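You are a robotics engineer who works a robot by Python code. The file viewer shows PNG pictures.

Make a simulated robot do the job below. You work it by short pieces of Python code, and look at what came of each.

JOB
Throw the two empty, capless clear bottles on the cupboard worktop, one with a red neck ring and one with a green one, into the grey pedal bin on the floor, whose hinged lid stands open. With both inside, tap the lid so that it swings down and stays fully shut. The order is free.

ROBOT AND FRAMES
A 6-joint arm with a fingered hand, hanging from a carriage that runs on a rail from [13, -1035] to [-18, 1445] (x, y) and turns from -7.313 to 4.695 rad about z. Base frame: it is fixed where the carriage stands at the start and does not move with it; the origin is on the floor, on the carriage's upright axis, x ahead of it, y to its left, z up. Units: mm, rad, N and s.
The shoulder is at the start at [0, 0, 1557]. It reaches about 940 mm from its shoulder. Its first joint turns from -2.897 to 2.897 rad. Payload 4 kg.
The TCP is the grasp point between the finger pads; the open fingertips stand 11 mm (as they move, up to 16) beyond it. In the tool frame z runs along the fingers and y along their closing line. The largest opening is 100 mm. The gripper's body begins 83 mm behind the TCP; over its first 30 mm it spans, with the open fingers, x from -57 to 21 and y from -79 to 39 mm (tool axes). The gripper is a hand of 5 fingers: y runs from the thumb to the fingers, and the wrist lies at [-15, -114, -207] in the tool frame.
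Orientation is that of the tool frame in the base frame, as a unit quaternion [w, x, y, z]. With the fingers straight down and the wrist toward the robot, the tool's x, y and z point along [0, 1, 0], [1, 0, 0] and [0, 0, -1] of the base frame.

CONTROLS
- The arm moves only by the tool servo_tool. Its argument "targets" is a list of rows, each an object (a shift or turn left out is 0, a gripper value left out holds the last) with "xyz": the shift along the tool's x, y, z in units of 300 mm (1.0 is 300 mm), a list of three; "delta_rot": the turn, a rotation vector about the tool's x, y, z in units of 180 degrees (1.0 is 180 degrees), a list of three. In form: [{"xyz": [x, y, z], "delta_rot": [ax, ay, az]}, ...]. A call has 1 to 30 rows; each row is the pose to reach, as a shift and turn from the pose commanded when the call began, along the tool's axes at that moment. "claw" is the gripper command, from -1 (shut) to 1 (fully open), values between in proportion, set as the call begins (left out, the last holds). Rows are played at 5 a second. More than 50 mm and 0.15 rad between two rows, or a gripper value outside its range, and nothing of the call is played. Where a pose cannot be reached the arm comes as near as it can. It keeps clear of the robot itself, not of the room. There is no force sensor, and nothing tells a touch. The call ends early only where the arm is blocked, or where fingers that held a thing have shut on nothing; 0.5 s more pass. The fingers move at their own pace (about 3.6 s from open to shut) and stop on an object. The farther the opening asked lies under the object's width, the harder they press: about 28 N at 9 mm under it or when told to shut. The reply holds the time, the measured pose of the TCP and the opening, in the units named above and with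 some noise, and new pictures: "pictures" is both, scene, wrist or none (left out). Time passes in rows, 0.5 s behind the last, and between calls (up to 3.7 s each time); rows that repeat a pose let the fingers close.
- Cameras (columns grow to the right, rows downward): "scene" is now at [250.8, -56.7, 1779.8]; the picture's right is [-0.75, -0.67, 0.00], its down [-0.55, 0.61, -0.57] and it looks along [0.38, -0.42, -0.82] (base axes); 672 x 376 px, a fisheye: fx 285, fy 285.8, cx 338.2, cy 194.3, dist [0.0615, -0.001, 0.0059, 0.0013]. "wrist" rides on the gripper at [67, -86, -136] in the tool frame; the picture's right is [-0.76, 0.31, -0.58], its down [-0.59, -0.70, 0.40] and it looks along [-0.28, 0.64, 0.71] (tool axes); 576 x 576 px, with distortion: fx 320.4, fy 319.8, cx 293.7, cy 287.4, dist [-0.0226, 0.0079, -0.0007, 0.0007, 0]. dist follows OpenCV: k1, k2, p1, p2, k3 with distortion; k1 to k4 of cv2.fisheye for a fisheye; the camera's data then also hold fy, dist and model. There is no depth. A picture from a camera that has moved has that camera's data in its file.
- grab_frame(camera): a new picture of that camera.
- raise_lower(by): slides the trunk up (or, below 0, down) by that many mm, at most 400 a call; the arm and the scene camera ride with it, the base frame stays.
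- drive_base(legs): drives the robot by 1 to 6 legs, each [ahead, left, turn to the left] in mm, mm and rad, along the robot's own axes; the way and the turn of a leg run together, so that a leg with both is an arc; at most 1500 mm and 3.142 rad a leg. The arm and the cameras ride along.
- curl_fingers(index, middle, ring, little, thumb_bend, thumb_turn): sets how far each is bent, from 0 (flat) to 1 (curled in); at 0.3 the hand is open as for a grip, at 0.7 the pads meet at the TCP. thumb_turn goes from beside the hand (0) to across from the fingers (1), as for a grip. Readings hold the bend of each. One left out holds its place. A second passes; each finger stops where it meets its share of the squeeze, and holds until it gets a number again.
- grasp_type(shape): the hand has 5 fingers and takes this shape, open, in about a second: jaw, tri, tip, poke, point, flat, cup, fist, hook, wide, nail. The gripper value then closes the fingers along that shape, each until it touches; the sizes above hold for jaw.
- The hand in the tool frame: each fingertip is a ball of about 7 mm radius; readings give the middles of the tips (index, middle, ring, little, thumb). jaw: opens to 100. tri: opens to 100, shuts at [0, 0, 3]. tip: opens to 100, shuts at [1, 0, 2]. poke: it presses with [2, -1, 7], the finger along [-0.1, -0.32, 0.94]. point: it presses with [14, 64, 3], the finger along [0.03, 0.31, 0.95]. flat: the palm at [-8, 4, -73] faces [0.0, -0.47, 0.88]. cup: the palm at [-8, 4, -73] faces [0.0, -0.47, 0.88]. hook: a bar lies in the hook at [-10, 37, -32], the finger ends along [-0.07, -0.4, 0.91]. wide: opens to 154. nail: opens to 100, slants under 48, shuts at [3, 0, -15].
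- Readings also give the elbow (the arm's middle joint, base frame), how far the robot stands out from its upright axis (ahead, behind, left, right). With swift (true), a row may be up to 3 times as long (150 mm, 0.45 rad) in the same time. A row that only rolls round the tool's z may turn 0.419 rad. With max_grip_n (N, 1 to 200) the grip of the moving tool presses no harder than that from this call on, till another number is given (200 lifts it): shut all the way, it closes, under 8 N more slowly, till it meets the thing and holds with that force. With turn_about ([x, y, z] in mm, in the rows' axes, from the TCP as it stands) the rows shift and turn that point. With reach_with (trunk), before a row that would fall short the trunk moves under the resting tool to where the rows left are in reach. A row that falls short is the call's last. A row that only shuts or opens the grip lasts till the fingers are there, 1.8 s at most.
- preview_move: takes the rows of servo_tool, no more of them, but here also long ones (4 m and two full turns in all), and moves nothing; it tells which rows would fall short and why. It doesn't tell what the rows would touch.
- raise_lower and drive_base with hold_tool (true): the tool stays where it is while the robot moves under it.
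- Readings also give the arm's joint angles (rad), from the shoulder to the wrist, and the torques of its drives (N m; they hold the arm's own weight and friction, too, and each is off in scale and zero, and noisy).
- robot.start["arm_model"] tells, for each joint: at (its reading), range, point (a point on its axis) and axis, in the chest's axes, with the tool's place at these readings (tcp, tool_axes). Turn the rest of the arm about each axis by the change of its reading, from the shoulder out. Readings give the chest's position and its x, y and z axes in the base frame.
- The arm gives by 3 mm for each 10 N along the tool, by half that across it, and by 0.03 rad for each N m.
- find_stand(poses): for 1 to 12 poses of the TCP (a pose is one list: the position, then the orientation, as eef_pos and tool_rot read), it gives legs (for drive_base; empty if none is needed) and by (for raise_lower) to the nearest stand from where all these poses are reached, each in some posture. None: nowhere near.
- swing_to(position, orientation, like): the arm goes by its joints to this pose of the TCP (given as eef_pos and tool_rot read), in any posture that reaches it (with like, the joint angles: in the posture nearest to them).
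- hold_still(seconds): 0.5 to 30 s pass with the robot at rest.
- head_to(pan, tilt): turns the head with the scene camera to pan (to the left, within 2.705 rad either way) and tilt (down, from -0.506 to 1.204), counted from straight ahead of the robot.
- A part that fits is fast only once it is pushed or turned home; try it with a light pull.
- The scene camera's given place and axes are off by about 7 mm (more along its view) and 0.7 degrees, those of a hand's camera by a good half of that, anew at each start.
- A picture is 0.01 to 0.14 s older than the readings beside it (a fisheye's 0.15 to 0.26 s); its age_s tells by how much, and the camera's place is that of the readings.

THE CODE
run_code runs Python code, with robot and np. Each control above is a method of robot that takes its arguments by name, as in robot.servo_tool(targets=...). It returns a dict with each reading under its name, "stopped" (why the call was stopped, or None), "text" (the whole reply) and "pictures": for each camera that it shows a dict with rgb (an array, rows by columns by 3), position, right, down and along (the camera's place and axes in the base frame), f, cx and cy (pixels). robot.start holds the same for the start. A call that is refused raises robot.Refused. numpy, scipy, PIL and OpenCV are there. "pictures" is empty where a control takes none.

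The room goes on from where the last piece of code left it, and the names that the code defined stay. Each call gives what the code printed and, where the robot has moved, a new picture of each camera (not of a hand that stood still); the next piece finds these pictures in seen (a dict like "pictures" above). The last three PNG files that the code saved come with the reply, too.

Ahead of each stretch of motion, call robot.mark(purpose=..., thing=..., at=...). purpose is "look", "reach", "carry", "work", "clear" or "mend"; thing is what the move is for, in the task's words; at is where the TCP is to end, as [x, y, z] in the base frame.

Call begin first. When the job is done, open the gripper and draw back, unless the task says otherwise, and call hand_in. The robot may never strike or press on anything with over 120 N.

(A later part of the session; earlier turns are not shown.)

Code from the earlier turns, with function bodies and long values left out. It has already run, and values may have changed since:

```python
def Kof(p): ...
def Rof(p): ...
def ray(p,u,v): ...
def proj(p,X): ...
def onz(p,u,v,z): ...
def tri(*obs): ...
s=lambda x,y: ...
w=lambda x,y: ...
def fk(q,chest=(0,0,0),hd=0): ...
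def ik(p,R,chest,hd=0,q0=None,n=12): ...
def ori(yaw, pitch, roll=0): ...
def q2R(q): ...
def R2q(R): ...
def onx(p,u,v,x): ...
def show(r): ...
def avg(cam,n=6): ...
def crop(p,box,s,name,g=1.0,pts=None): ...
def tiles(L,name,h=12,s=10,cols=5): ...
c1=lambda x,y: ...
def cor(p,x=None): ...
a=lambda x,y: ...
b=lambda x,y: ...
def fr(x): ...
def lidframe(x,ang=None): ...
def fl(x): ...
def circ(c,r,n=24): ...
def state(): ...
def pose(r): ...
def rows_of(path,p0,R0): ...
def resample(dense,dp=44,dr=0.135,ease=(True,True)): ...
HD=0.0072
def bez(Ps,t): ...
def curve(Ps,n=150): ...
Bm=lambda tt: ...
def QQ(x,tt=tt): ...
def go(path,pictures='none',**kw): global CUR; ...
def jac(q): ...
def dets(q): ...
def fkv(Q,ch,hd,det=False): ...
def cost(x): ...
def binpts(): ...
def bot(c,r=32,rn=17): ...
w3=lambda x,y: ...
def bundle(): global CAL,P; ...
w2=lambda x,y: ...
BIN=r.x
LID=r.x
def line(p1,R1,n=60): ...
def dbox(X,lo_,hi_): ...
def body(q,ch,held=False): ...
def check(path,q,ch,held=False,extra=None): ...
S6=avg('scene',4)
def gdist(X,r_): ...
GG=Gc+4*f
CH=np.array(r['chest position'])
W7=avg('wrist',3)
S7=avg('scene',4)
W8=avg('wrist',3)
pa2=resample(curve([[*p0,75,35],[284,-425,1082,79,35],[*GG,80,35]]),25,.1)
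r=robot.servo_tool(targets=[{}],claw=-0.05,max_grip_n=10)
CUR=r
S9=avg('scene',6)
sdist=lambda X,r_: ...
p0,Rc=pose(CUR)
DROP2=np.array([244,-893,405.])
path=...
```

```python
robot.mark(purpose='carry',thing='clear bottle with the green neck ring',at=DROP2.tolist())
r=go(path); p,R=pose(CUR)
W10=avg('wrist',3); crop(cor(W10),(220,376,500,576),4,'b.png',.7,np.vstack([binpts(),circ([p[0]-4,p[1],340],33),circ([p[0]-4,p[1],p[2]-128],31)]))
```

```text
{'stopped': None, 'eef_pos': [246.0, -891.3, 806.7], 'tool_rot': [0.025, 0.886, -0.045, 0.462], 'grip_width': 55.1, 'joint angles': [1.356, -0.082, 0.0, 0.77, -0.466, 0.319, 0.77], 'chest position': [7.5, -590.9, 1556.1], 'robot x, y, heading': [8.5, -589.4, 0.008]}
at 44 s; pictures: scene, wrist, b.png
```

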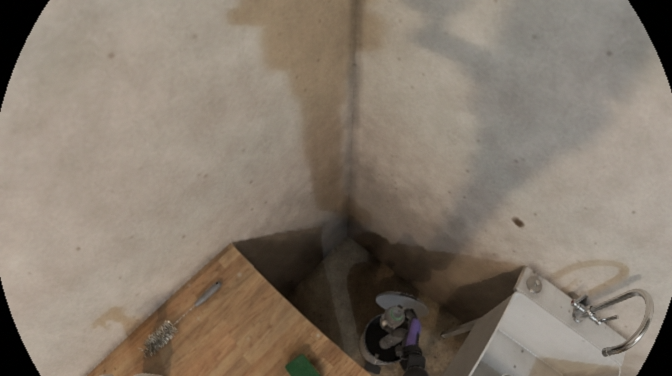

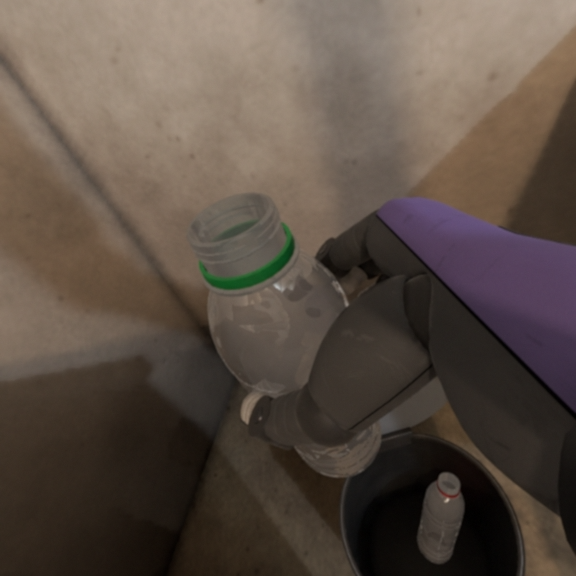

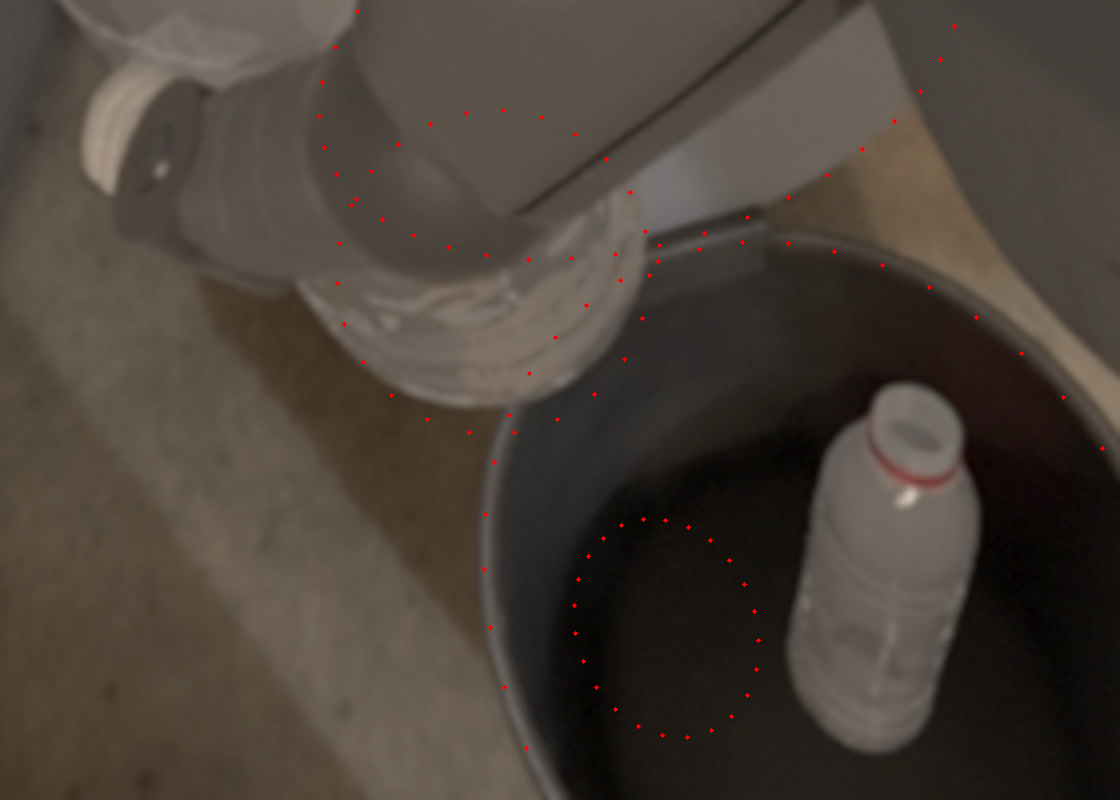

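```python
robot.mark(purpose='carry',thing='clear bottle with the green neck ring',at=DROP2.tolist())
r=robot.raise_lower(by=-400); CUR=r; show(r); CH=np.array(r['chest position'])
S11=avg('scene',3); crop(cor(S11),(330,240,470,376),7,'c.png',.7)
```

```text
{'stopped': None, 'eef_pos': [247.3, -893.3, 407.0], 'tool_rot': [0.025, 0.886, -0.046, 0.462], 'grip_width': 54.7, 'joint angles': [1.354, -0.082, 0.0, 0.773, -0.464, 0.316, 0.773], 'chest position': [7.2, -590.9, 1157.7], 'robot x, y, heading': [8.5, -589.4, 0.008]}
at 49 s; pictures: scene, wrist, c.png
```

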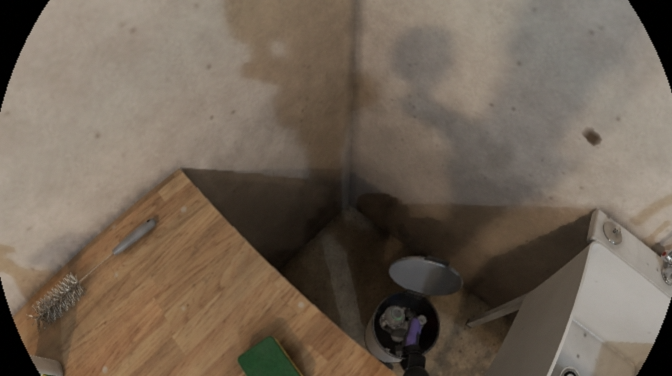

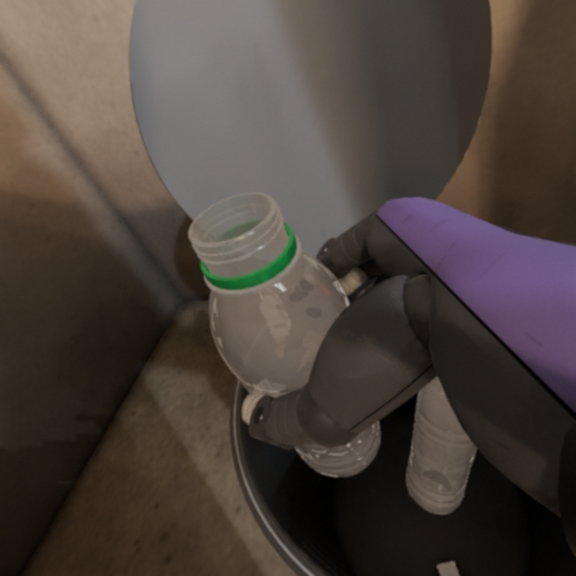

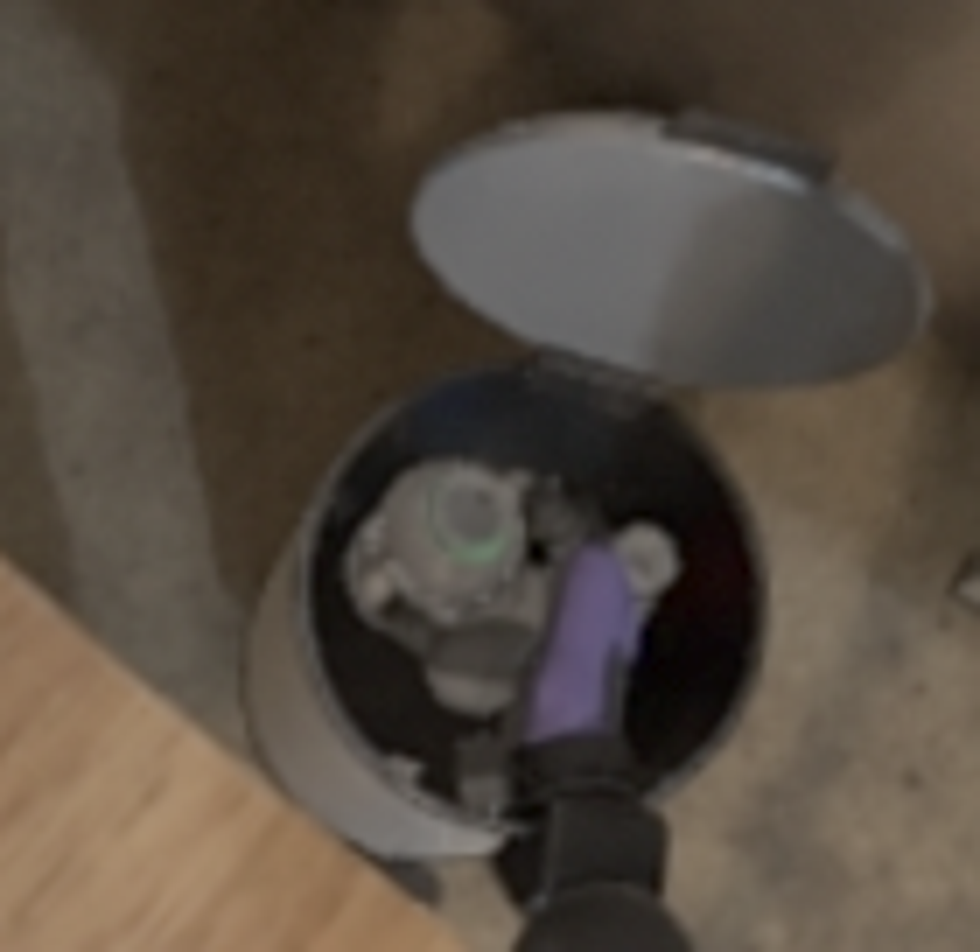

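```python
robot.mark(purpose='clear',thing='clear bottle with the green neck ring',at=DROP2.tolist())
r=robot.servo_tool(targets=[{}],claw=1); CUR=r; show(r)
S12=avg('scene',5); W12=avg('wrist',3); crop(cor(S12),(330,240,470,376),7,'c.png',.7); crop(cor(W12),(0,0,576,576),2,'b.png',.7,binpts()); crop(cor(W7),(220,320,380,480),6,'a.png',.7,binpts())
```

```text
{'stopped': None, 'eef_pos': [247.3, -893.4, 406.7], 'tool_rot': [0.025, 0.886, -0.046, 0.462], 'grip_width': 99.8, 'joint angles': [1.354, -0.08, 0.0, 0.771, -0.464, 0.318, 0.771], 'chest position': [7.2, -590.9, 1157.7], 'robot x, y, heading': [8.5, -589.4, 0.008]}
at 51 s; pictures: scene, wrist, c.png, b.png, a.png
```

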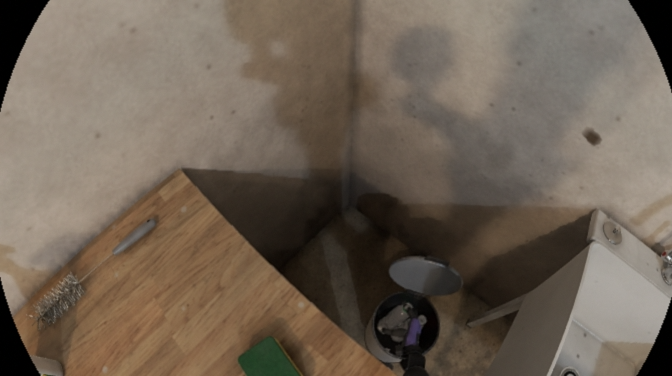

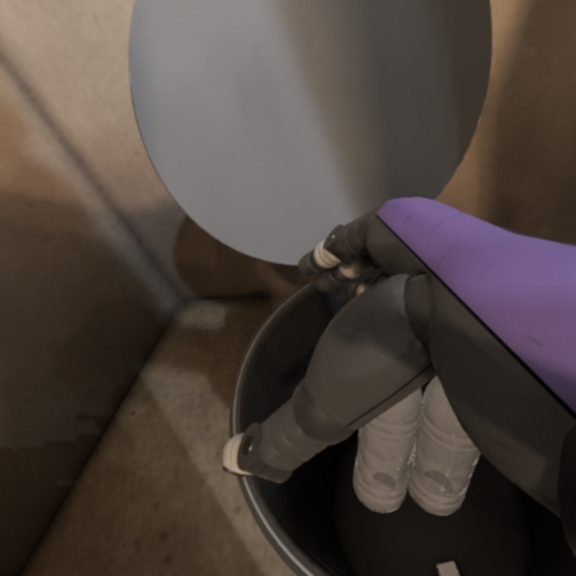

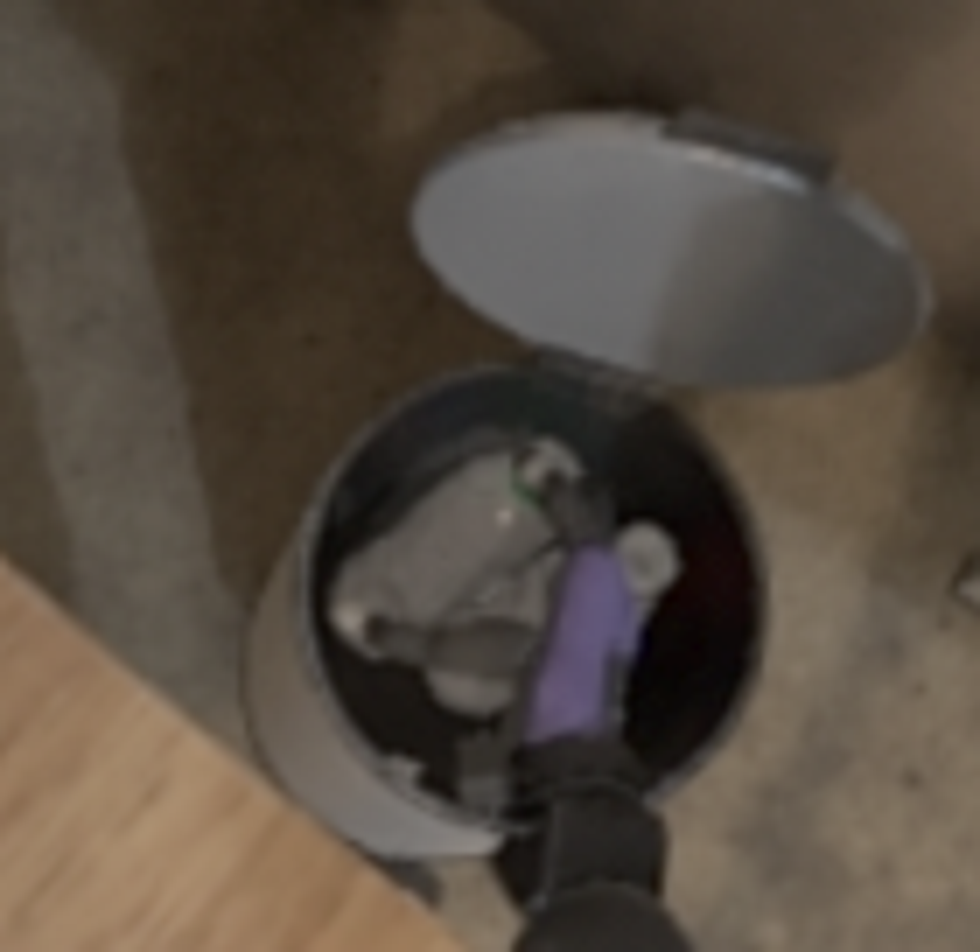

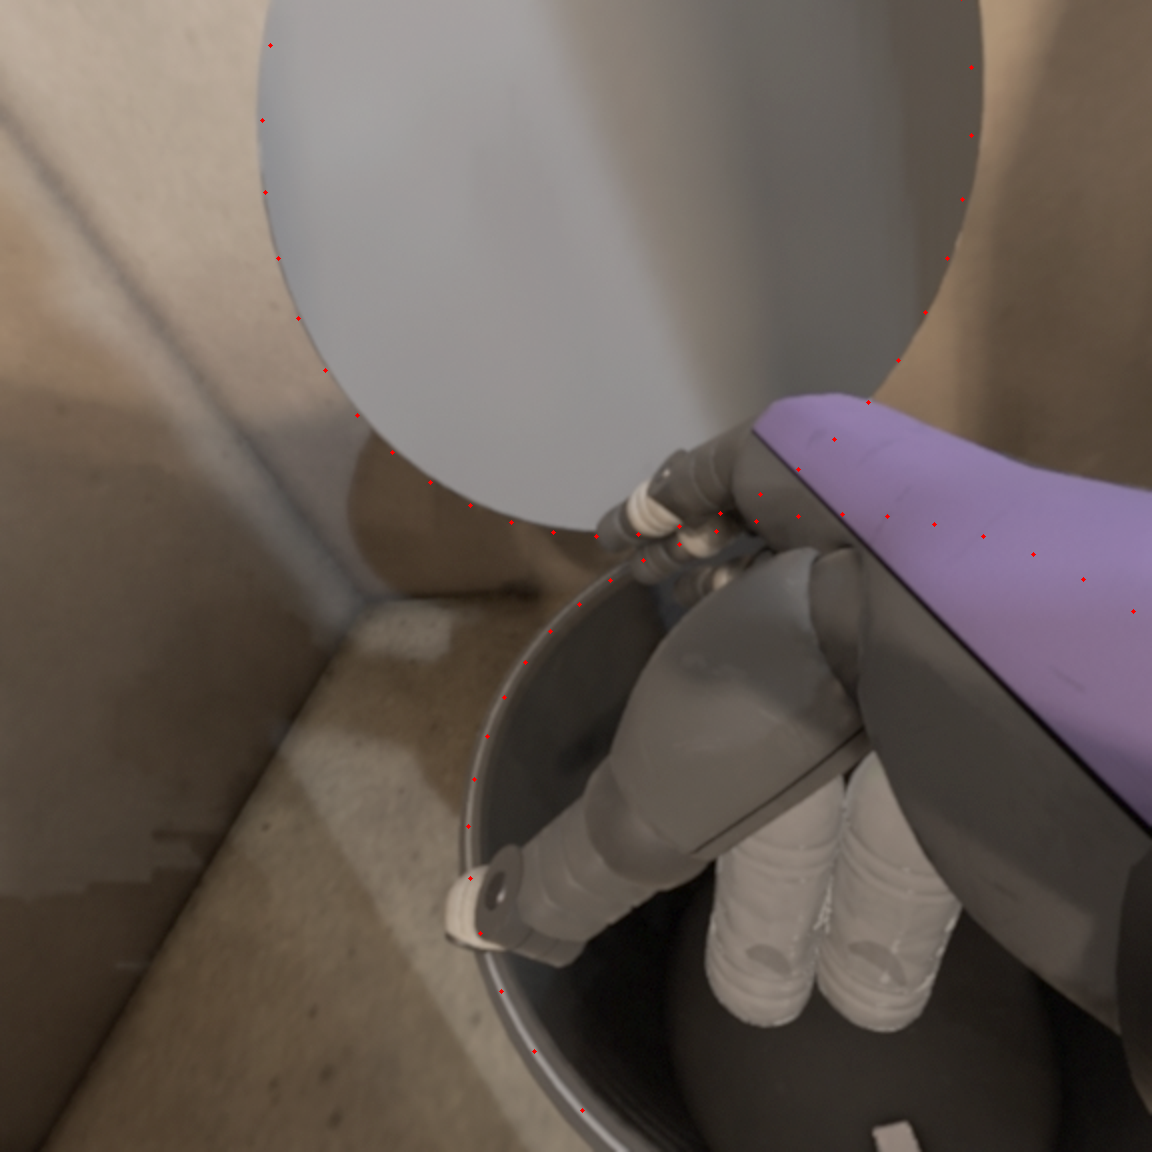

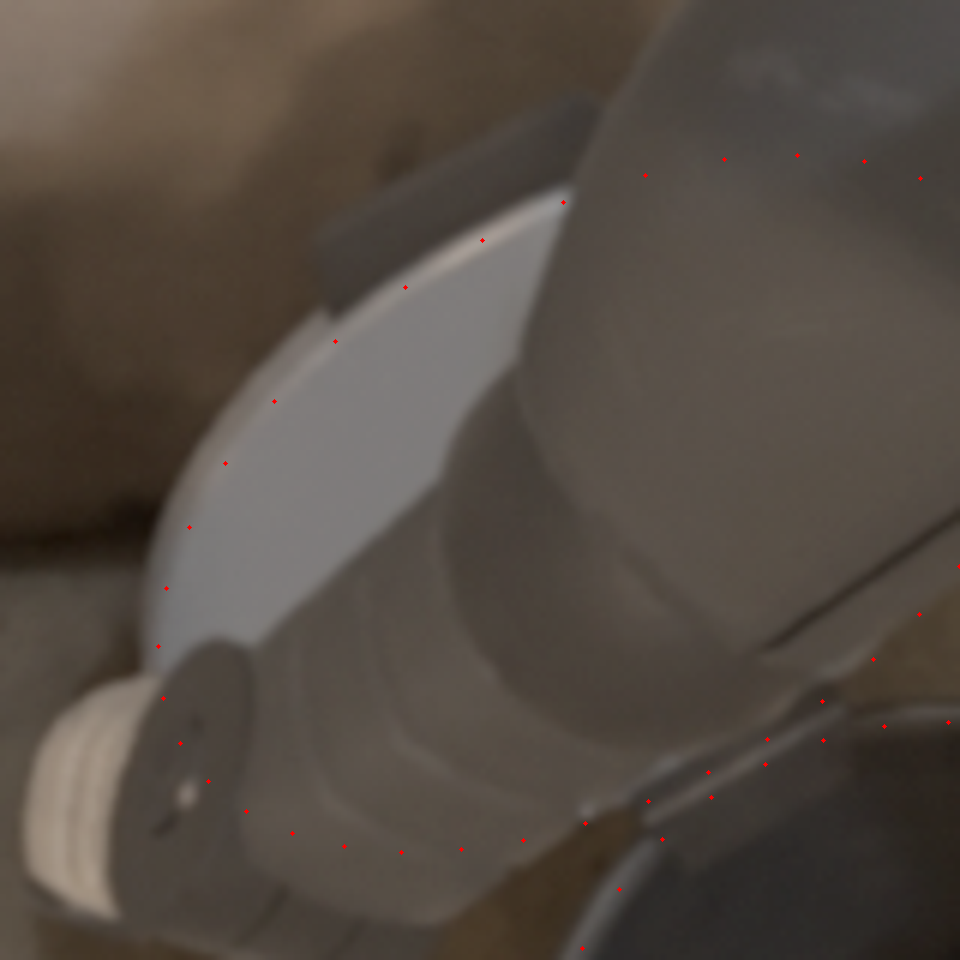

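```python
bk=np.array([np.cos(LID[0]),np.sin(LID[0]),0]); sdv=np.array([-bk[1],bk[0],0])
def L(s_,z,l=0): return np.r_[BIN[:2],z]+bk*s_+sdv*l
robot.mark(purpose='reach',thing='lid of the grey pedal bin',at=L(138,575,8).tolist())
r=robot.grasp_type(shape='hook'); CUR=r; show(r); FT=np.array(r['fingertips']); print(FT,r['bend'])
def lidcloud(ang=None):
    H,u,sd,n=lidframe(LID,ang); out=[]
    for rr in (0,30,60,85,105,125):
        for th in np.linspace(0,2*np.pi,72):
            for t in (0,16+14*(1-(rr/125)**2)): out.append(H+u*124+rr*(np.cos(th)*u+np.sin(th)*sd)+t*n)
    for l in np.linspace(-38,38,9):
        for t in (0,8,16): out.append(H+u*258+l*sd+t*n)
    return np.array(out)
from scipy.spatial import cKDTree
LT=cKDTree(lidcloud())
def body(q,ch,held=False):
    p,R,pts=fk(q,ch,HD); Ls=[]
    for a_,b_,r_ in [(pts[1],pts[3],55),(pts[3],pts[4],50),(pts[4],pts[5],55),(pts[5],p+R@[-15,-25,-105],40)]:
        Ls+=[(a_+(b_-a_)*t,r_) for t in np.linspace(0,1,8)]
    Ls+=[(p+R@h,r_) for h,r_ in [([67,-86,-136],28),([-45,35,-70],18),([10,35,-70],18),([6,60,-30],11),([-28,60,-30],11)]+[(t,8) for t in FT]]
    return np.array([l[0] for l in Ls]),np.array([l[1] for l in Ls])
ldist=lambda X,r_:(LT.query(X)[0]-r_).min()
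p0,Rc=pose(CUR)
path=resample(curve([[*p0,-6,35],[*L(-10,540,40),0,42],[*L(-10,700,15),15,70],[*L(110,680,8),21,76],[*L(142,660,8),21,76],[*L(138,575,8),21,76]]),36,.12)
q=check(path,CUR['joint angles'],CH,False,ldist)
print(robot.preview_move(targets=rows_of(path,p0,Rc))['text'])
```

```text
{'stopped': None, 'eef_pos': [247.3, -893.4, 406.6], 'tool_rot': [0.025, 0.886, -0.046, 0.462], 'grip_width': 40.0, 'joint angles': [1.354, -0.08, 0.0, 0.77, -0.464, 0.318, 0.771], 'chest position': [7.2, -590.9, 1157.7], 'robot x, y, heading': [8.5, -589.4, 0.008]}
[[  9.   42.2  -9.2]
 [ -9.9  47.4  -2.6]
 [-28.4  43.9  -6.4]
 [-49.5  34.2 -21.4]
 [ 49.2  48.7 -41.1]] [0.47, 0.4, 0.42, 0.53, 0.73, 0.16]
0 [ 245. -893.  418.] [ 1.36 -0.12  0.88 -0.47  0.24  0.79] e0 dq0.11 det-0.32 cup75 sink50 x78 w [  80. -763.  527.]
1 [ 242. -894.  442.] [ 1.39 -0.2   1.08 -0.48  0.1   0.8 ] e0 dq0.20 det-0.43 cup80 sink47 x80 w [  77. -767.  555.]
2 [ 237. -895.  475.] [ 1.42 -0.27  1.31 -0.51 -0.09  0.81] e0 dq0.23 det-0.53 cup87 sink43 x81 w [  74. -774.  597.]
3 [ 233. -898.  508.] [ 1.45 -0.32  1.51 -0.54 -0.27  0.82] e0 dq0.19 det-0.59 cup94 sink39 x81 w [  73. -784.  641.]
4 [ 229. -903.  541.] [ 1.46 -0.34  1.67 -0.57 -0.44  0.82] e0 dq0.18 det-0.61 cup101 sink36 x78 w [  74. -796.  685.]
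5 [ 226. -911.  574.] [ 1.46 -0.32  1.81 -0.62 -0.62  0.84] e0 dq0.17 det-0.59 cup108 sink37 x72 w [  78. -811.  729.]
6 [ 225. -924.  605.] [ 1.46 -0.28  1.91 -0.69 -0.79  0.86] e0 dq0.17 det-0.54 cup117 sink40 x66 w [  86. -829.  772.]
7 [ 225. -942.  632.] [ 1.45 -0.2   1.97 -0.77 -0.95  0.9 ] e0 dq0.16 det-0.47 cup116 sink43 x59 w [  97. -853.  810.]
8 [ 229. -968.  652.] [ 1.42 -0.09  1.96 -0.86 -1.07  0.93] e0 dq0.12 det-0.42 cup113 sink47 x52 w [ 112. -882.  839.]
9 [  237. -1000.   657.] [ 1.39  0.02  1.89 -0.83 -1.13  0.85] e0 dq0.10 det-0.43 cup109 sink52 x44 w [ 129. -916.  850.]
10 [  245. -1028.   641.] [ 1.34  0.07  1.77 -0.67 -1.11  0.67] e0 dq0.18 det-0.54 cup102 sink58 x30 w [ 142. -944.  837.]
11 [  249. -1040.   610.] [ 1.31  0.09  1.65 -0.52 -1.04  0.53] e0 dq0.15 det-0.68 cup98 sink63 x12 w [ 147. -957.  807.]
12 [  249. -1042.   587.] [ 1.3   0.09  1.58 -0.45 -0.97  0.46] e0 dq0.07 det-0.77 cup96 sink65 x7 w [ 148. -959.  784.]
13 [  249. -1042.   575.] [ 1.29  0.09  1.54 -0.42 -0.94  0.43] e0 dq0.04 det-0.81 cup95 sink65 x5 w [ 148. -959.  772.]
every row is in reach
fingertips at the last pose, as now bent (base frame): [[271.0, -1078.0, 586.0], [257.0, -1088.0, 576.0], [238.0, -1093.0, 575.0], [213.0, -1092.0, 585.0], [303.0, -1073.0, 627.0]]
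at 53 s; pictures: scene, wrist
```

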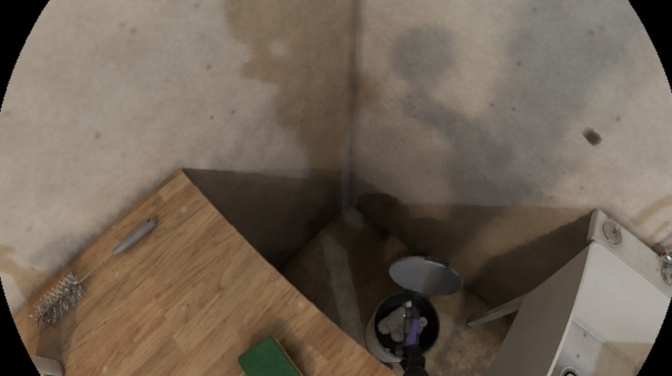

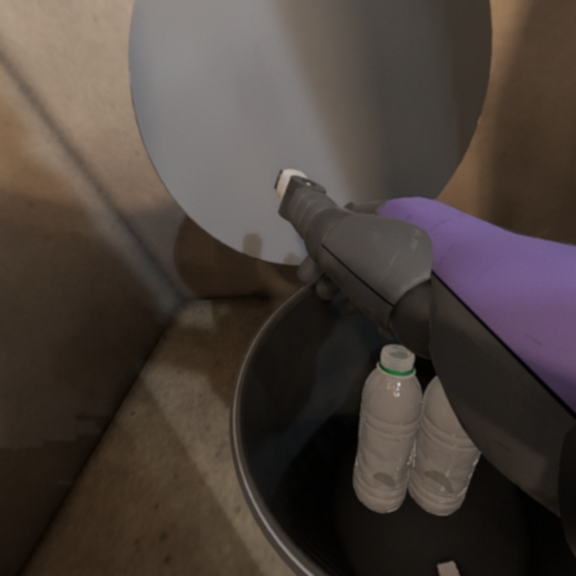

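```python
BEH=L(156,566,8)
path=resample(curve([[*p0,-6,35],[*L(-5,540,55),-10,42],[*L(0,700,35),2,70],[*L(125,685,10),18,76],[*L(162,660,8),21,76],[*BEH,21,76]]),38,.12)
q=check(path,CUR['joint angles'],CH,False,ldist)
END=L(-50,650,25)
tap=resample(curve([[*BEH,21,76],[*L(60,566,8),21,76],[*L(-10,555,10),18,76],[*L(-30,565,15),14,74],[*END,10,70]]),30,.12)
check(tap,q,CH,False,ldist); print([(round(float((p-L(0,0))@bk)),round(p[2])) for p,_ in tap])
print(robot.preview_move(targets=rows_of(path+tap,p0,Rc))['text'])
```

```text
0 [ 247. -893.  419.] [ 1.32 -0.14  0.9  -0.42  0.25  0.83] e0 dq0.13 det-0.33 cup71 sink56 x78 w [  84. -760.  528.]
1 [ 246. -894.  444.] [ 1.28 -0.22  1.13 -0.35  0.12  0.89] e0 dq0.23 det-0.43 cup68 sink62 x81 w [  87. -760.  558.]
2 [ 244. -895.  480.] [ 1.24 -0.31  1.38 -0.29 -0.07  0.93] e0 dq0.25 det-0.53 cup67 sink67 x82 w [  91. -763.  604.]
3 [ 242. -899.  516.] [ 1.22 -0.36  1.58 -0.26 -0.26  0.93] e0 dq0.20 det-0.58 cup67 sink70 x81 w [  96. -770.  650.]
4 [ 240. -906.  551.] [ 1.21 -0.37  1.74 -0.25 -0.46  0.9 ] e0 dq0.20 det-0.59 cup69 sink72 x76 w [ 102. -782.  697.]
5 [ 239. -917.  585.] [ 1.21 -0.35  1.87 -0.26 -0.66  0.86] e0 dq0.20 det-0.56 cup74 sink75 x67 w [ 109. -800.  744.]
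6 [ 239. -934.  616.] [ 1.23 -0.29  1.96 -0.3  -0.86  0.81] e0 dq0.20 det-0.50 cup83 sink74 x61 w [ 117. -823.  787.]
7 [ 240. -955.  641.] [ 1.25 -0.2   1.99 -0.39 -1.02  0.79] e0 dq0.16 det-0.43 cup89 sink71 x52 w [ 127. -852.  821.]
8 [ 243. -983.  656.] [ 1.28 -0.09  1.96 -0.51 -1.12  0.78] e0 dq0.12 det-0.39 cup94 sink68 x47 w [ 137. -886.  844.]
9 [  248. -1017.   657.] [ 1.31  0.03  1.85 -0.6  -1.16  0.74] e0 dq0.12 det-0.44 cup98 sink64 x44 w [ 146. -926.  851.]
10 [  253. -1045.   637.] [ 1.31  0.11  1.71 -0.56 -1.1   0.61] e0 dq0.15 det-0.59 cup97 sink64 x33 w [ 153. -959.  833.]
11 [  256. -1058.   604.] [ 1.3   0.14  1.57 -0.47 -1.01  0.49] e0 dq0.14 det-0.76 cup97 sink65 x22 w [ 155. -974.  801.]
12 [  256. -1059.   579.] [ 1.29  0.14  1.49 -0.42 -0.94  0.43] e0 dq0.08 det-0.85 cup96 sink66 x23 w [ 155. -976.  776.]
13 [  256. -1059.   566.] [ 1.28  0.14  1.45 -0.39 -0.9   0.4 ] e0 dq0.04 det-0.89 cup95 sink66 x21 w [ 154. -975.  763.]
0 [  252. -1050.   566.] [ 1.29  0.11  1.48 -0.4  -0.91  0.41] e0 dq0.03 det-0.87 cup95 sink67 x14 w [ 151. -966.  763.]
1 [  245. -1031.   566.] [ 1.29  0.06  1.55 -0.41 -0.92  0.41] e0 dq0.07 det-0.81 cup96 sink65 x1 w [ 144. -948.  763.]
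2 [  235. -1005.   565.] [ 1.3  -0.02  1.63 -0.41 -0.93  0.42] e0 dq0.09 det-0.74 cup96 sink64 x-5 w [ 135. -921.  762.]
3 [ 226. -978.  564.] [ 1.3  -0.1   1.71 -0.4  -0.93  0.42] e0 dq0.08 det-0.66 cup96 sink65 x4 w [ 126. -893.  761.]
4 [ 217. -952.  564.] [ 1.3  -0.18  1.79 -0.39 -0.92  0.42] e0 dq0.08 det-0.59 cup96 sink66 x32 w [ 117. -865.  760.]
5 [ 208. -925.  566.] [ 1.29 -0.26  1.86 -0.36 -0.91  0.43] e0 dq0.08 det-0.51 cup95 sink66 x60 w [ 109. -836.  762.]
6 [ 201. -899.  576.] [ 1.27 -0.34  1.95 -0.33 -0.91  0.46] e0 dq0.09 det-0.43 cup84 sink67 x87 w [ 103. -808.  771.]
7 [ 198. -880.  596.] [ 1.25 -0.4   2.05 -0.31 -0.94  0.51] e0 dq0.10 det-0.34 cup75 sink66 x109 w [  98. -787.  789.]
8 [ 198. -869.  622.] [ 1.25 -0.44  2.15 -0.32 -0.99  0.58] e0 dq0.10 det-0.26 cup65 sink66 x127 w [  96. -773.  813.]
9 [ 198. -863.  640.] [ 1.25 -0.46  2.21 -0.35 -1.03  0.63] e0 dq0.06 det-0.21 cup59 sink66 x140 w [  95. -766.  830.]
10 [ 198. -860.  650.] [ 1.25 -0.46  2.24 -0.37 -1.05  0.66] e0 dq0.03 det-0.18 cup57 sink65 x146 w [  95. -763.  839.]
[(146, 566), (126, 566), (98, 565), (70, 564), (42, 564), (14, 566), (-12, 576), (-31, 596), (-42, 622), (-48, 640), (-50, 650)]
every row is in reach
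fingertips at the last pose, as now bent (base frame): [[211.0, -900.0, 662.0], [196.0, -907.0, 650.0], [177.0, -908.0, 648.0], [152.0, -902.0, 655.0], [239.0, -902.0, 706.0]]
at 53 s; pictures: scene, wrist
```

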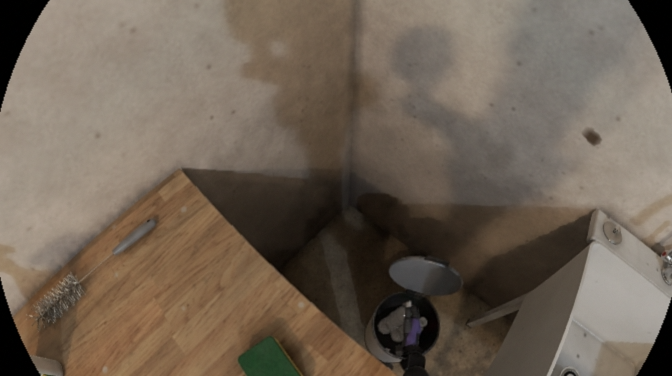

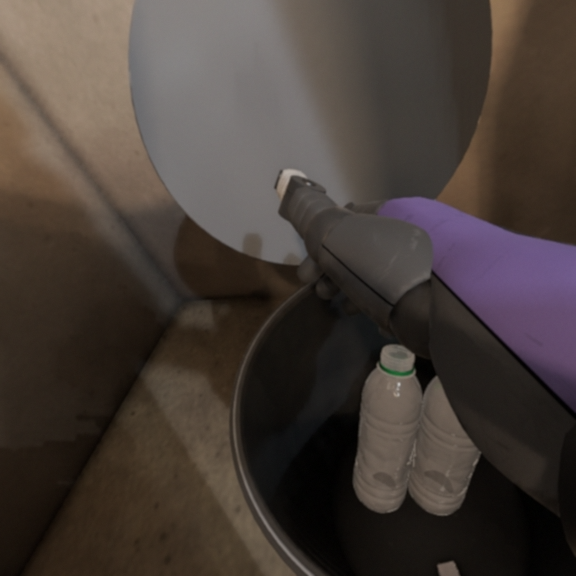

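```python
robot.mark(purpose='reach',thing='lid of the grey pedal bin',at=BEH.tolist())
r=go(path); print(r['fingertips'])
S13=avg('scene',3); W13=avg('wrist',2); crop(cor(S13),(340,216,500,376),6,'c.png',.7,binpts()); crop(cor(W13),(0,0,576,576),2,'b.png',.7,binpts())
```

```text
{'stopped': None, 'eef_pos': [256.1, -1058.6, 566.4], 'tool_rot': [-0.023, 0.976, 0.181, 0.118], 'grip_width': 40.0, 'joint angles': [1.281, 0.14, 0.0, 1.45, -0.387, -0.908, 0.403], 'chest position': [7.2, -591.0, 1157.7], 'robot x, y, heading': [8.5, -589.4, 0.008]}
[[8.8, 40.4, -8.7], [-10.0, 43.9, -2.5], [-28.8, 38.4, -7.9], [-47.8, 27.9, -23.0], [48.2, 47.5, -38.8]]
at 56 s; pictures: scene, wrist, c.png, b.png
```

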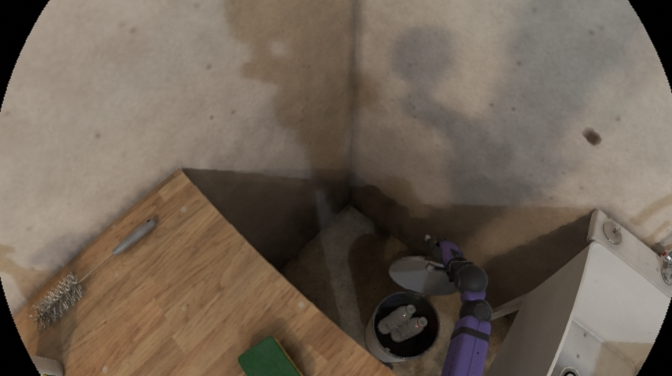

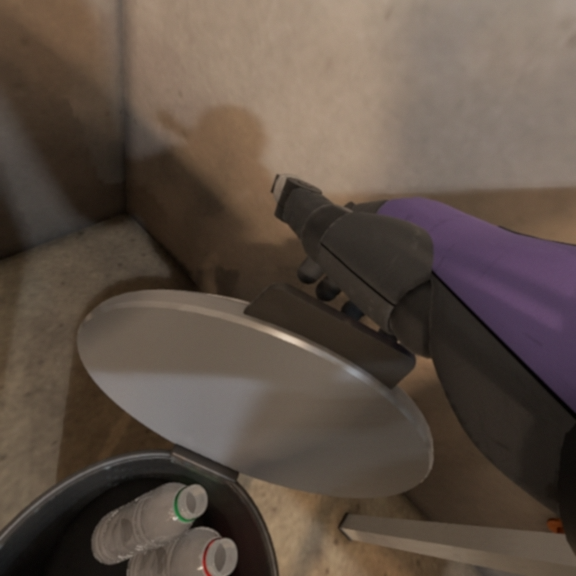

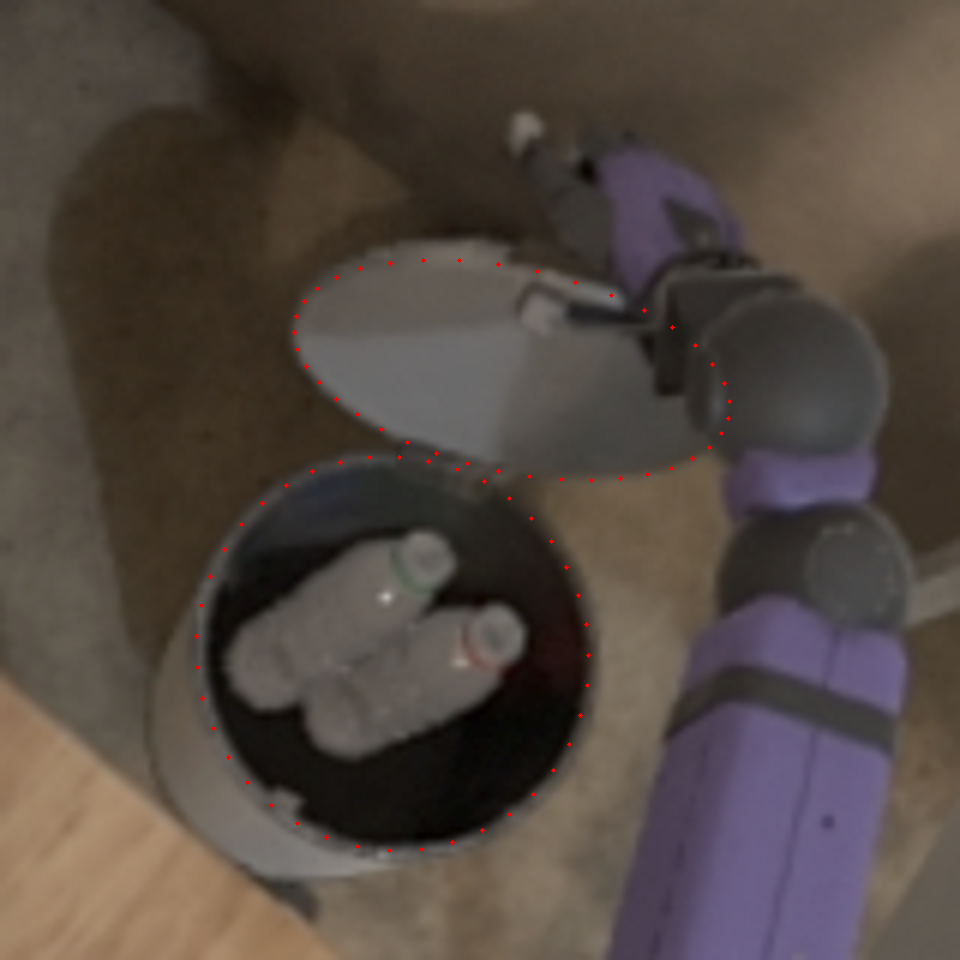

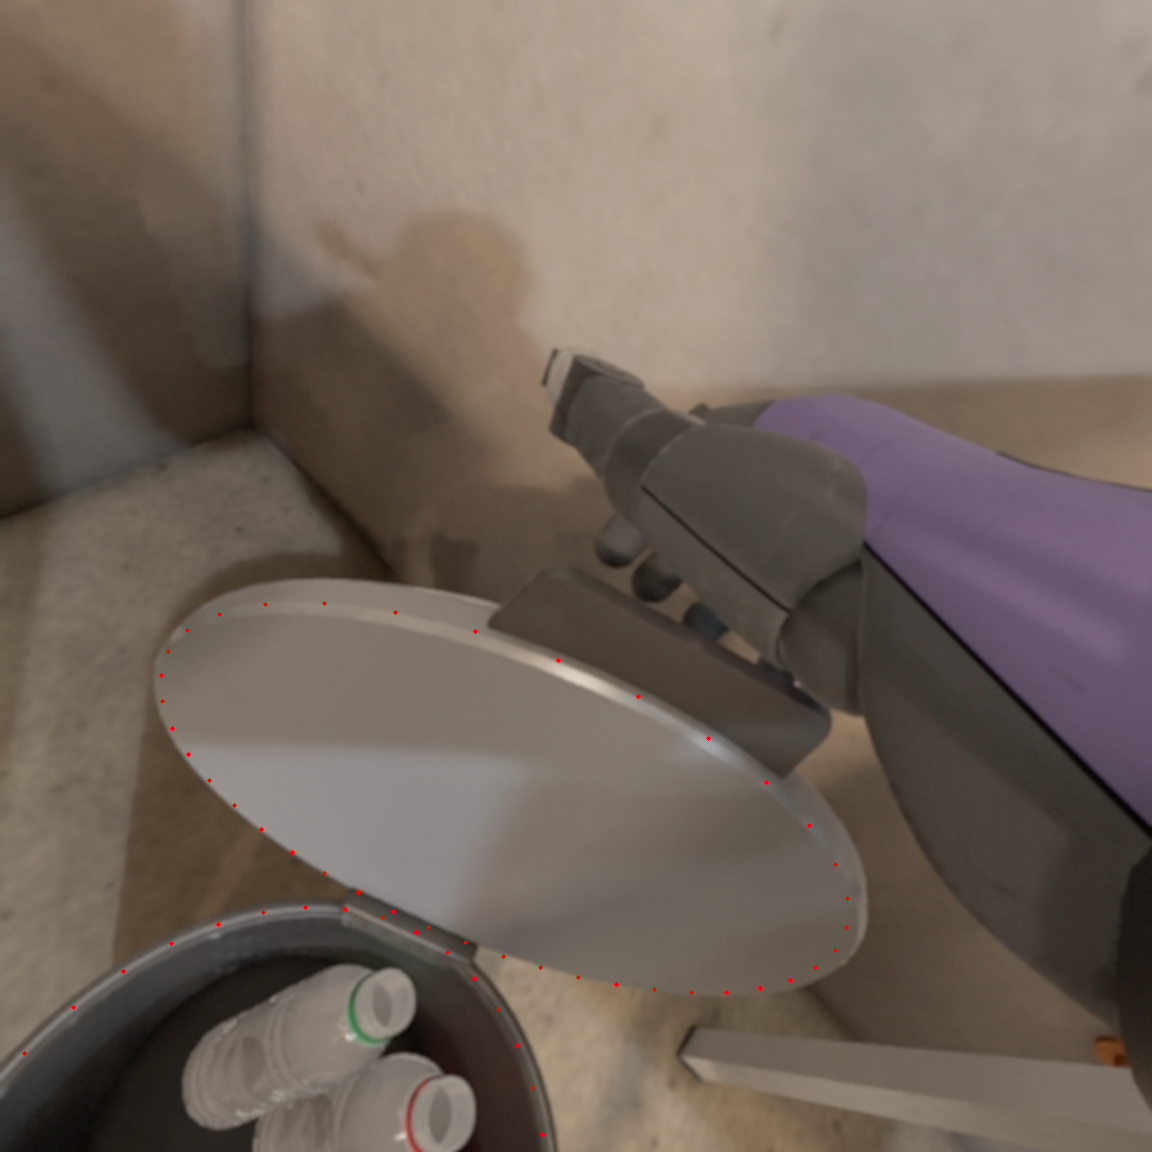

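```python
p0,Rc=pose(CUR); END=L(-40,640,20)
tap=resample(curve([[*p0,21,76],[*L(60,580,8),21,76],[*L(-10,558,10),18,76],[*L(-25,565,13),14,74],[*END,10,70]]),30,.12)
robot.mark(purpose='work',thing='lid of the grey pedal bin',at=END.tolist())
r=go(tap); print(r['fingertips'])
S14=avg('scene',4); W14=avg('wrist',3); crop(cor(S14),(340,216,500,376),6,'c.png',.7,binpts()[:40]); crop(cor(W14),(0,0,576,576),2,'b.png',.7,binpts()[:40])
```

```text
{'stopped': None, 'eef_pos': [195.8, -869.7, 640.9], 'tool_rot': [-0.014, 0.981, 0.085, 0.173], 'grip_width': 40.0, 'joint angles': [1.288, -0.442, 0.0, 2.204, -0.4, -1.028, 0.656], 'chest position': [7.2, -591.0, 1157.7], 'robot x, y, heading': [8.5, -589.5, 0.008]}
[[8.8, 40.4, -8.7], [-10.0, 43.9, -2.5], [-28.8, 38.4, -7.9], [-47.8, 27.9, -23.0], [48.2, 47.5, -38.8]]
at 59 s; pictures: scene, wrist, c.png, b.png
```

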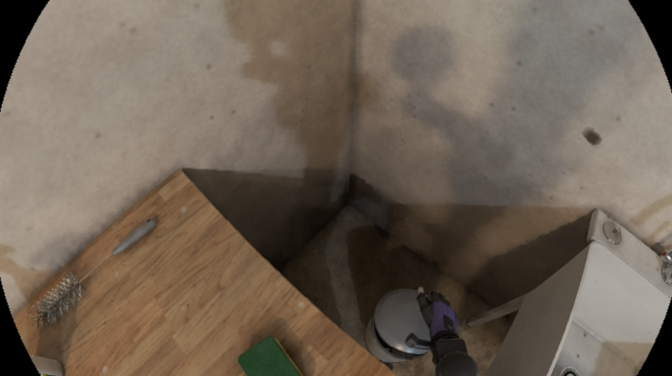

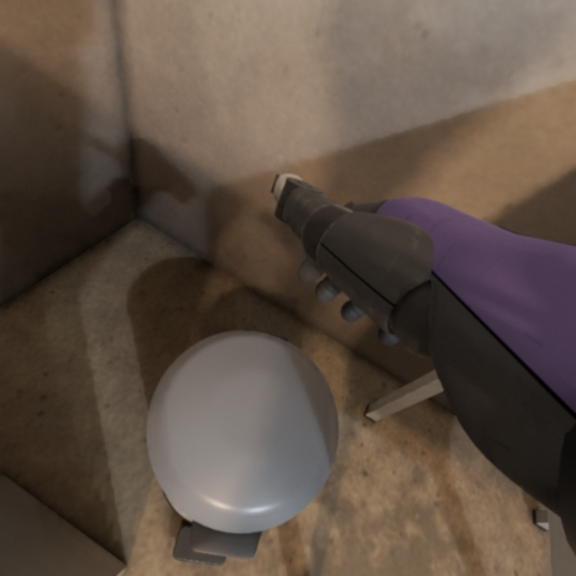

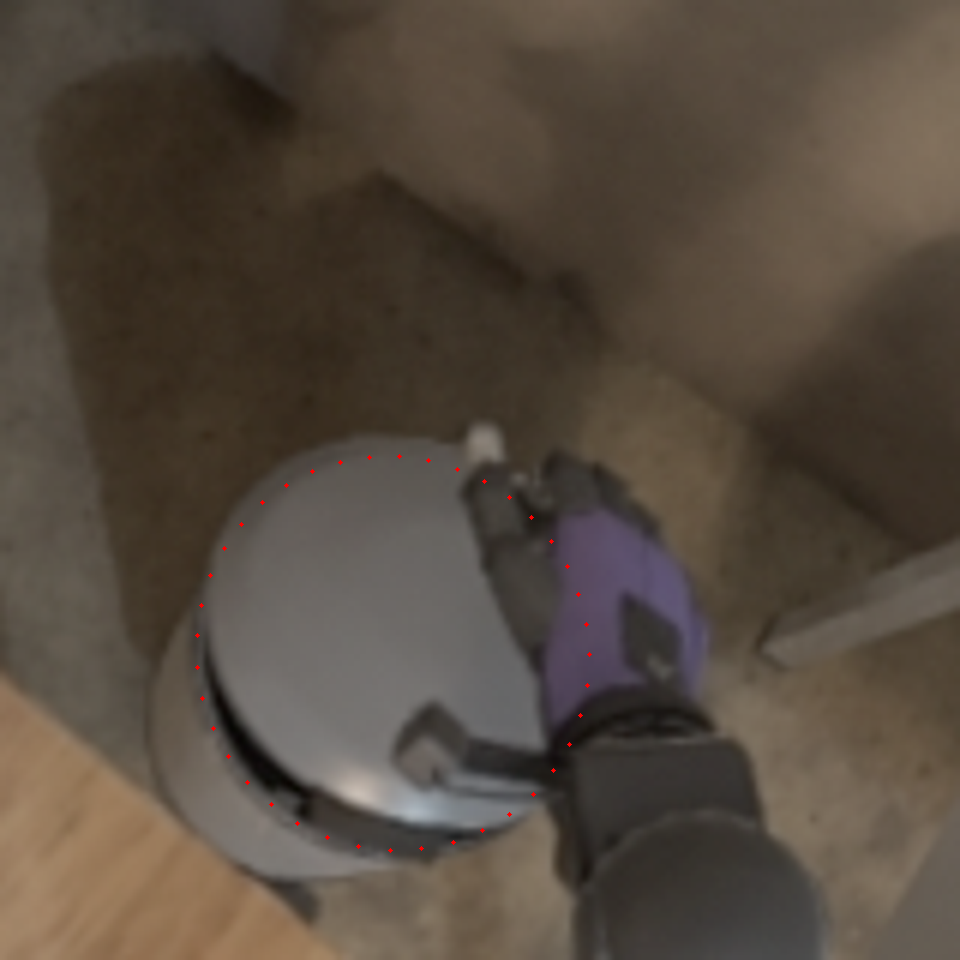

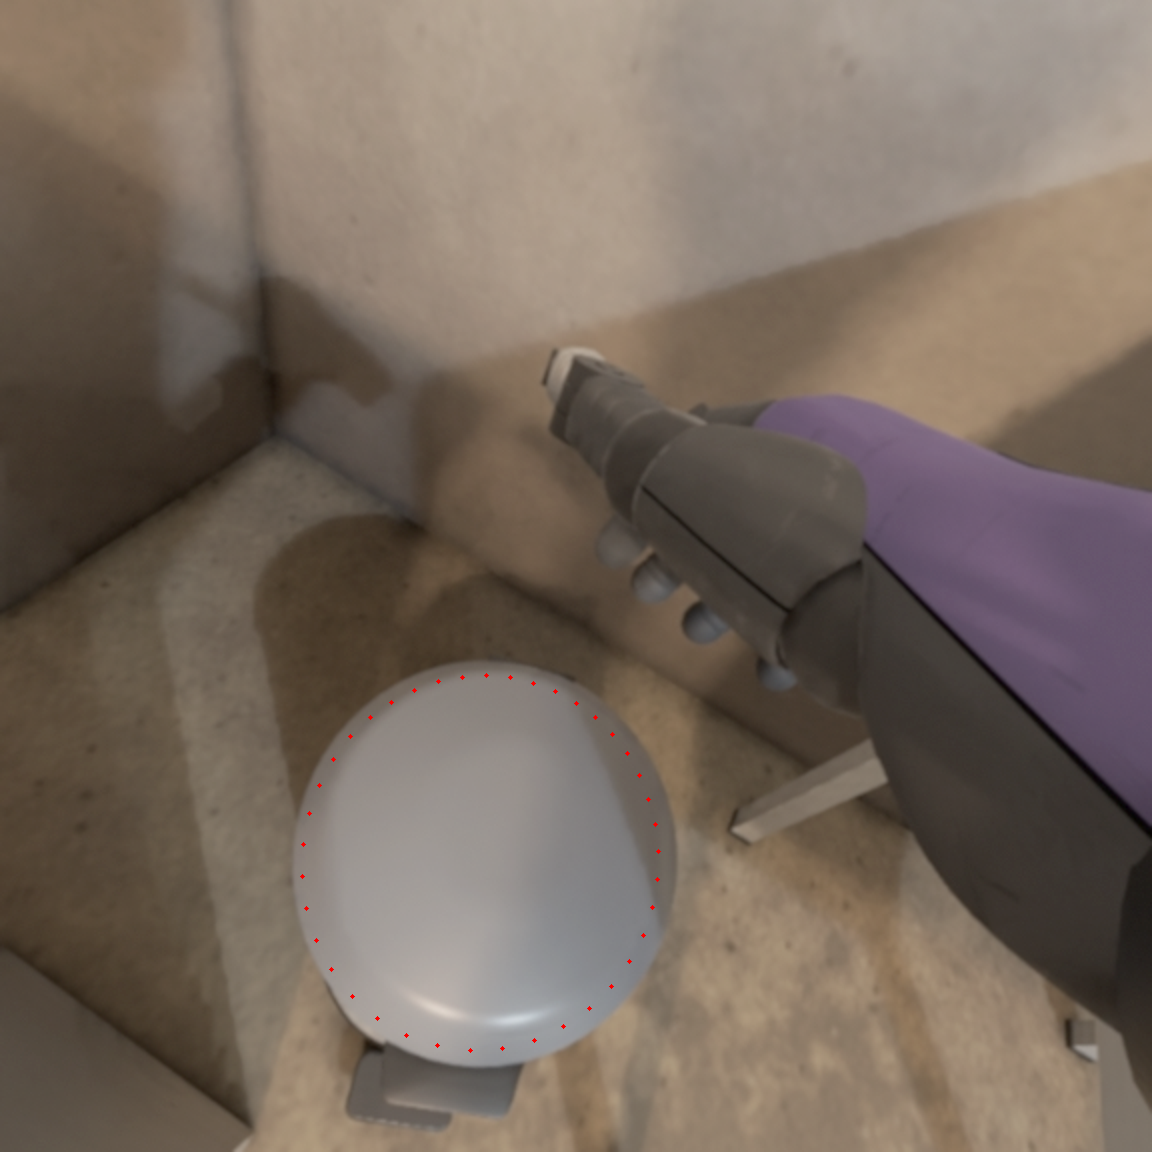

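```python
S15=avg('scene',6); W15=avg('wrist',3)
def lidring(ang,r=126):
    H,u,sd,n=lidframe(LID,np.radians(ang)); th=np.linspace(0,2*np.pi,48); return H+u*123+r*(np.outer(np.cos(th),u)+np.outer(np.sin(th),sd))
crop(cor(S15),(350,276,450,376),9,'c.png',.7); crop(cor(W15),(120,310,380,576),4,'b.png',.7,lidring(0)); crop(cor(S15),(350,276,450,376),9,'a.png',.7,lidring(0))
```

```text
at 59 s; pictures: c.png, b.png, a.png
```

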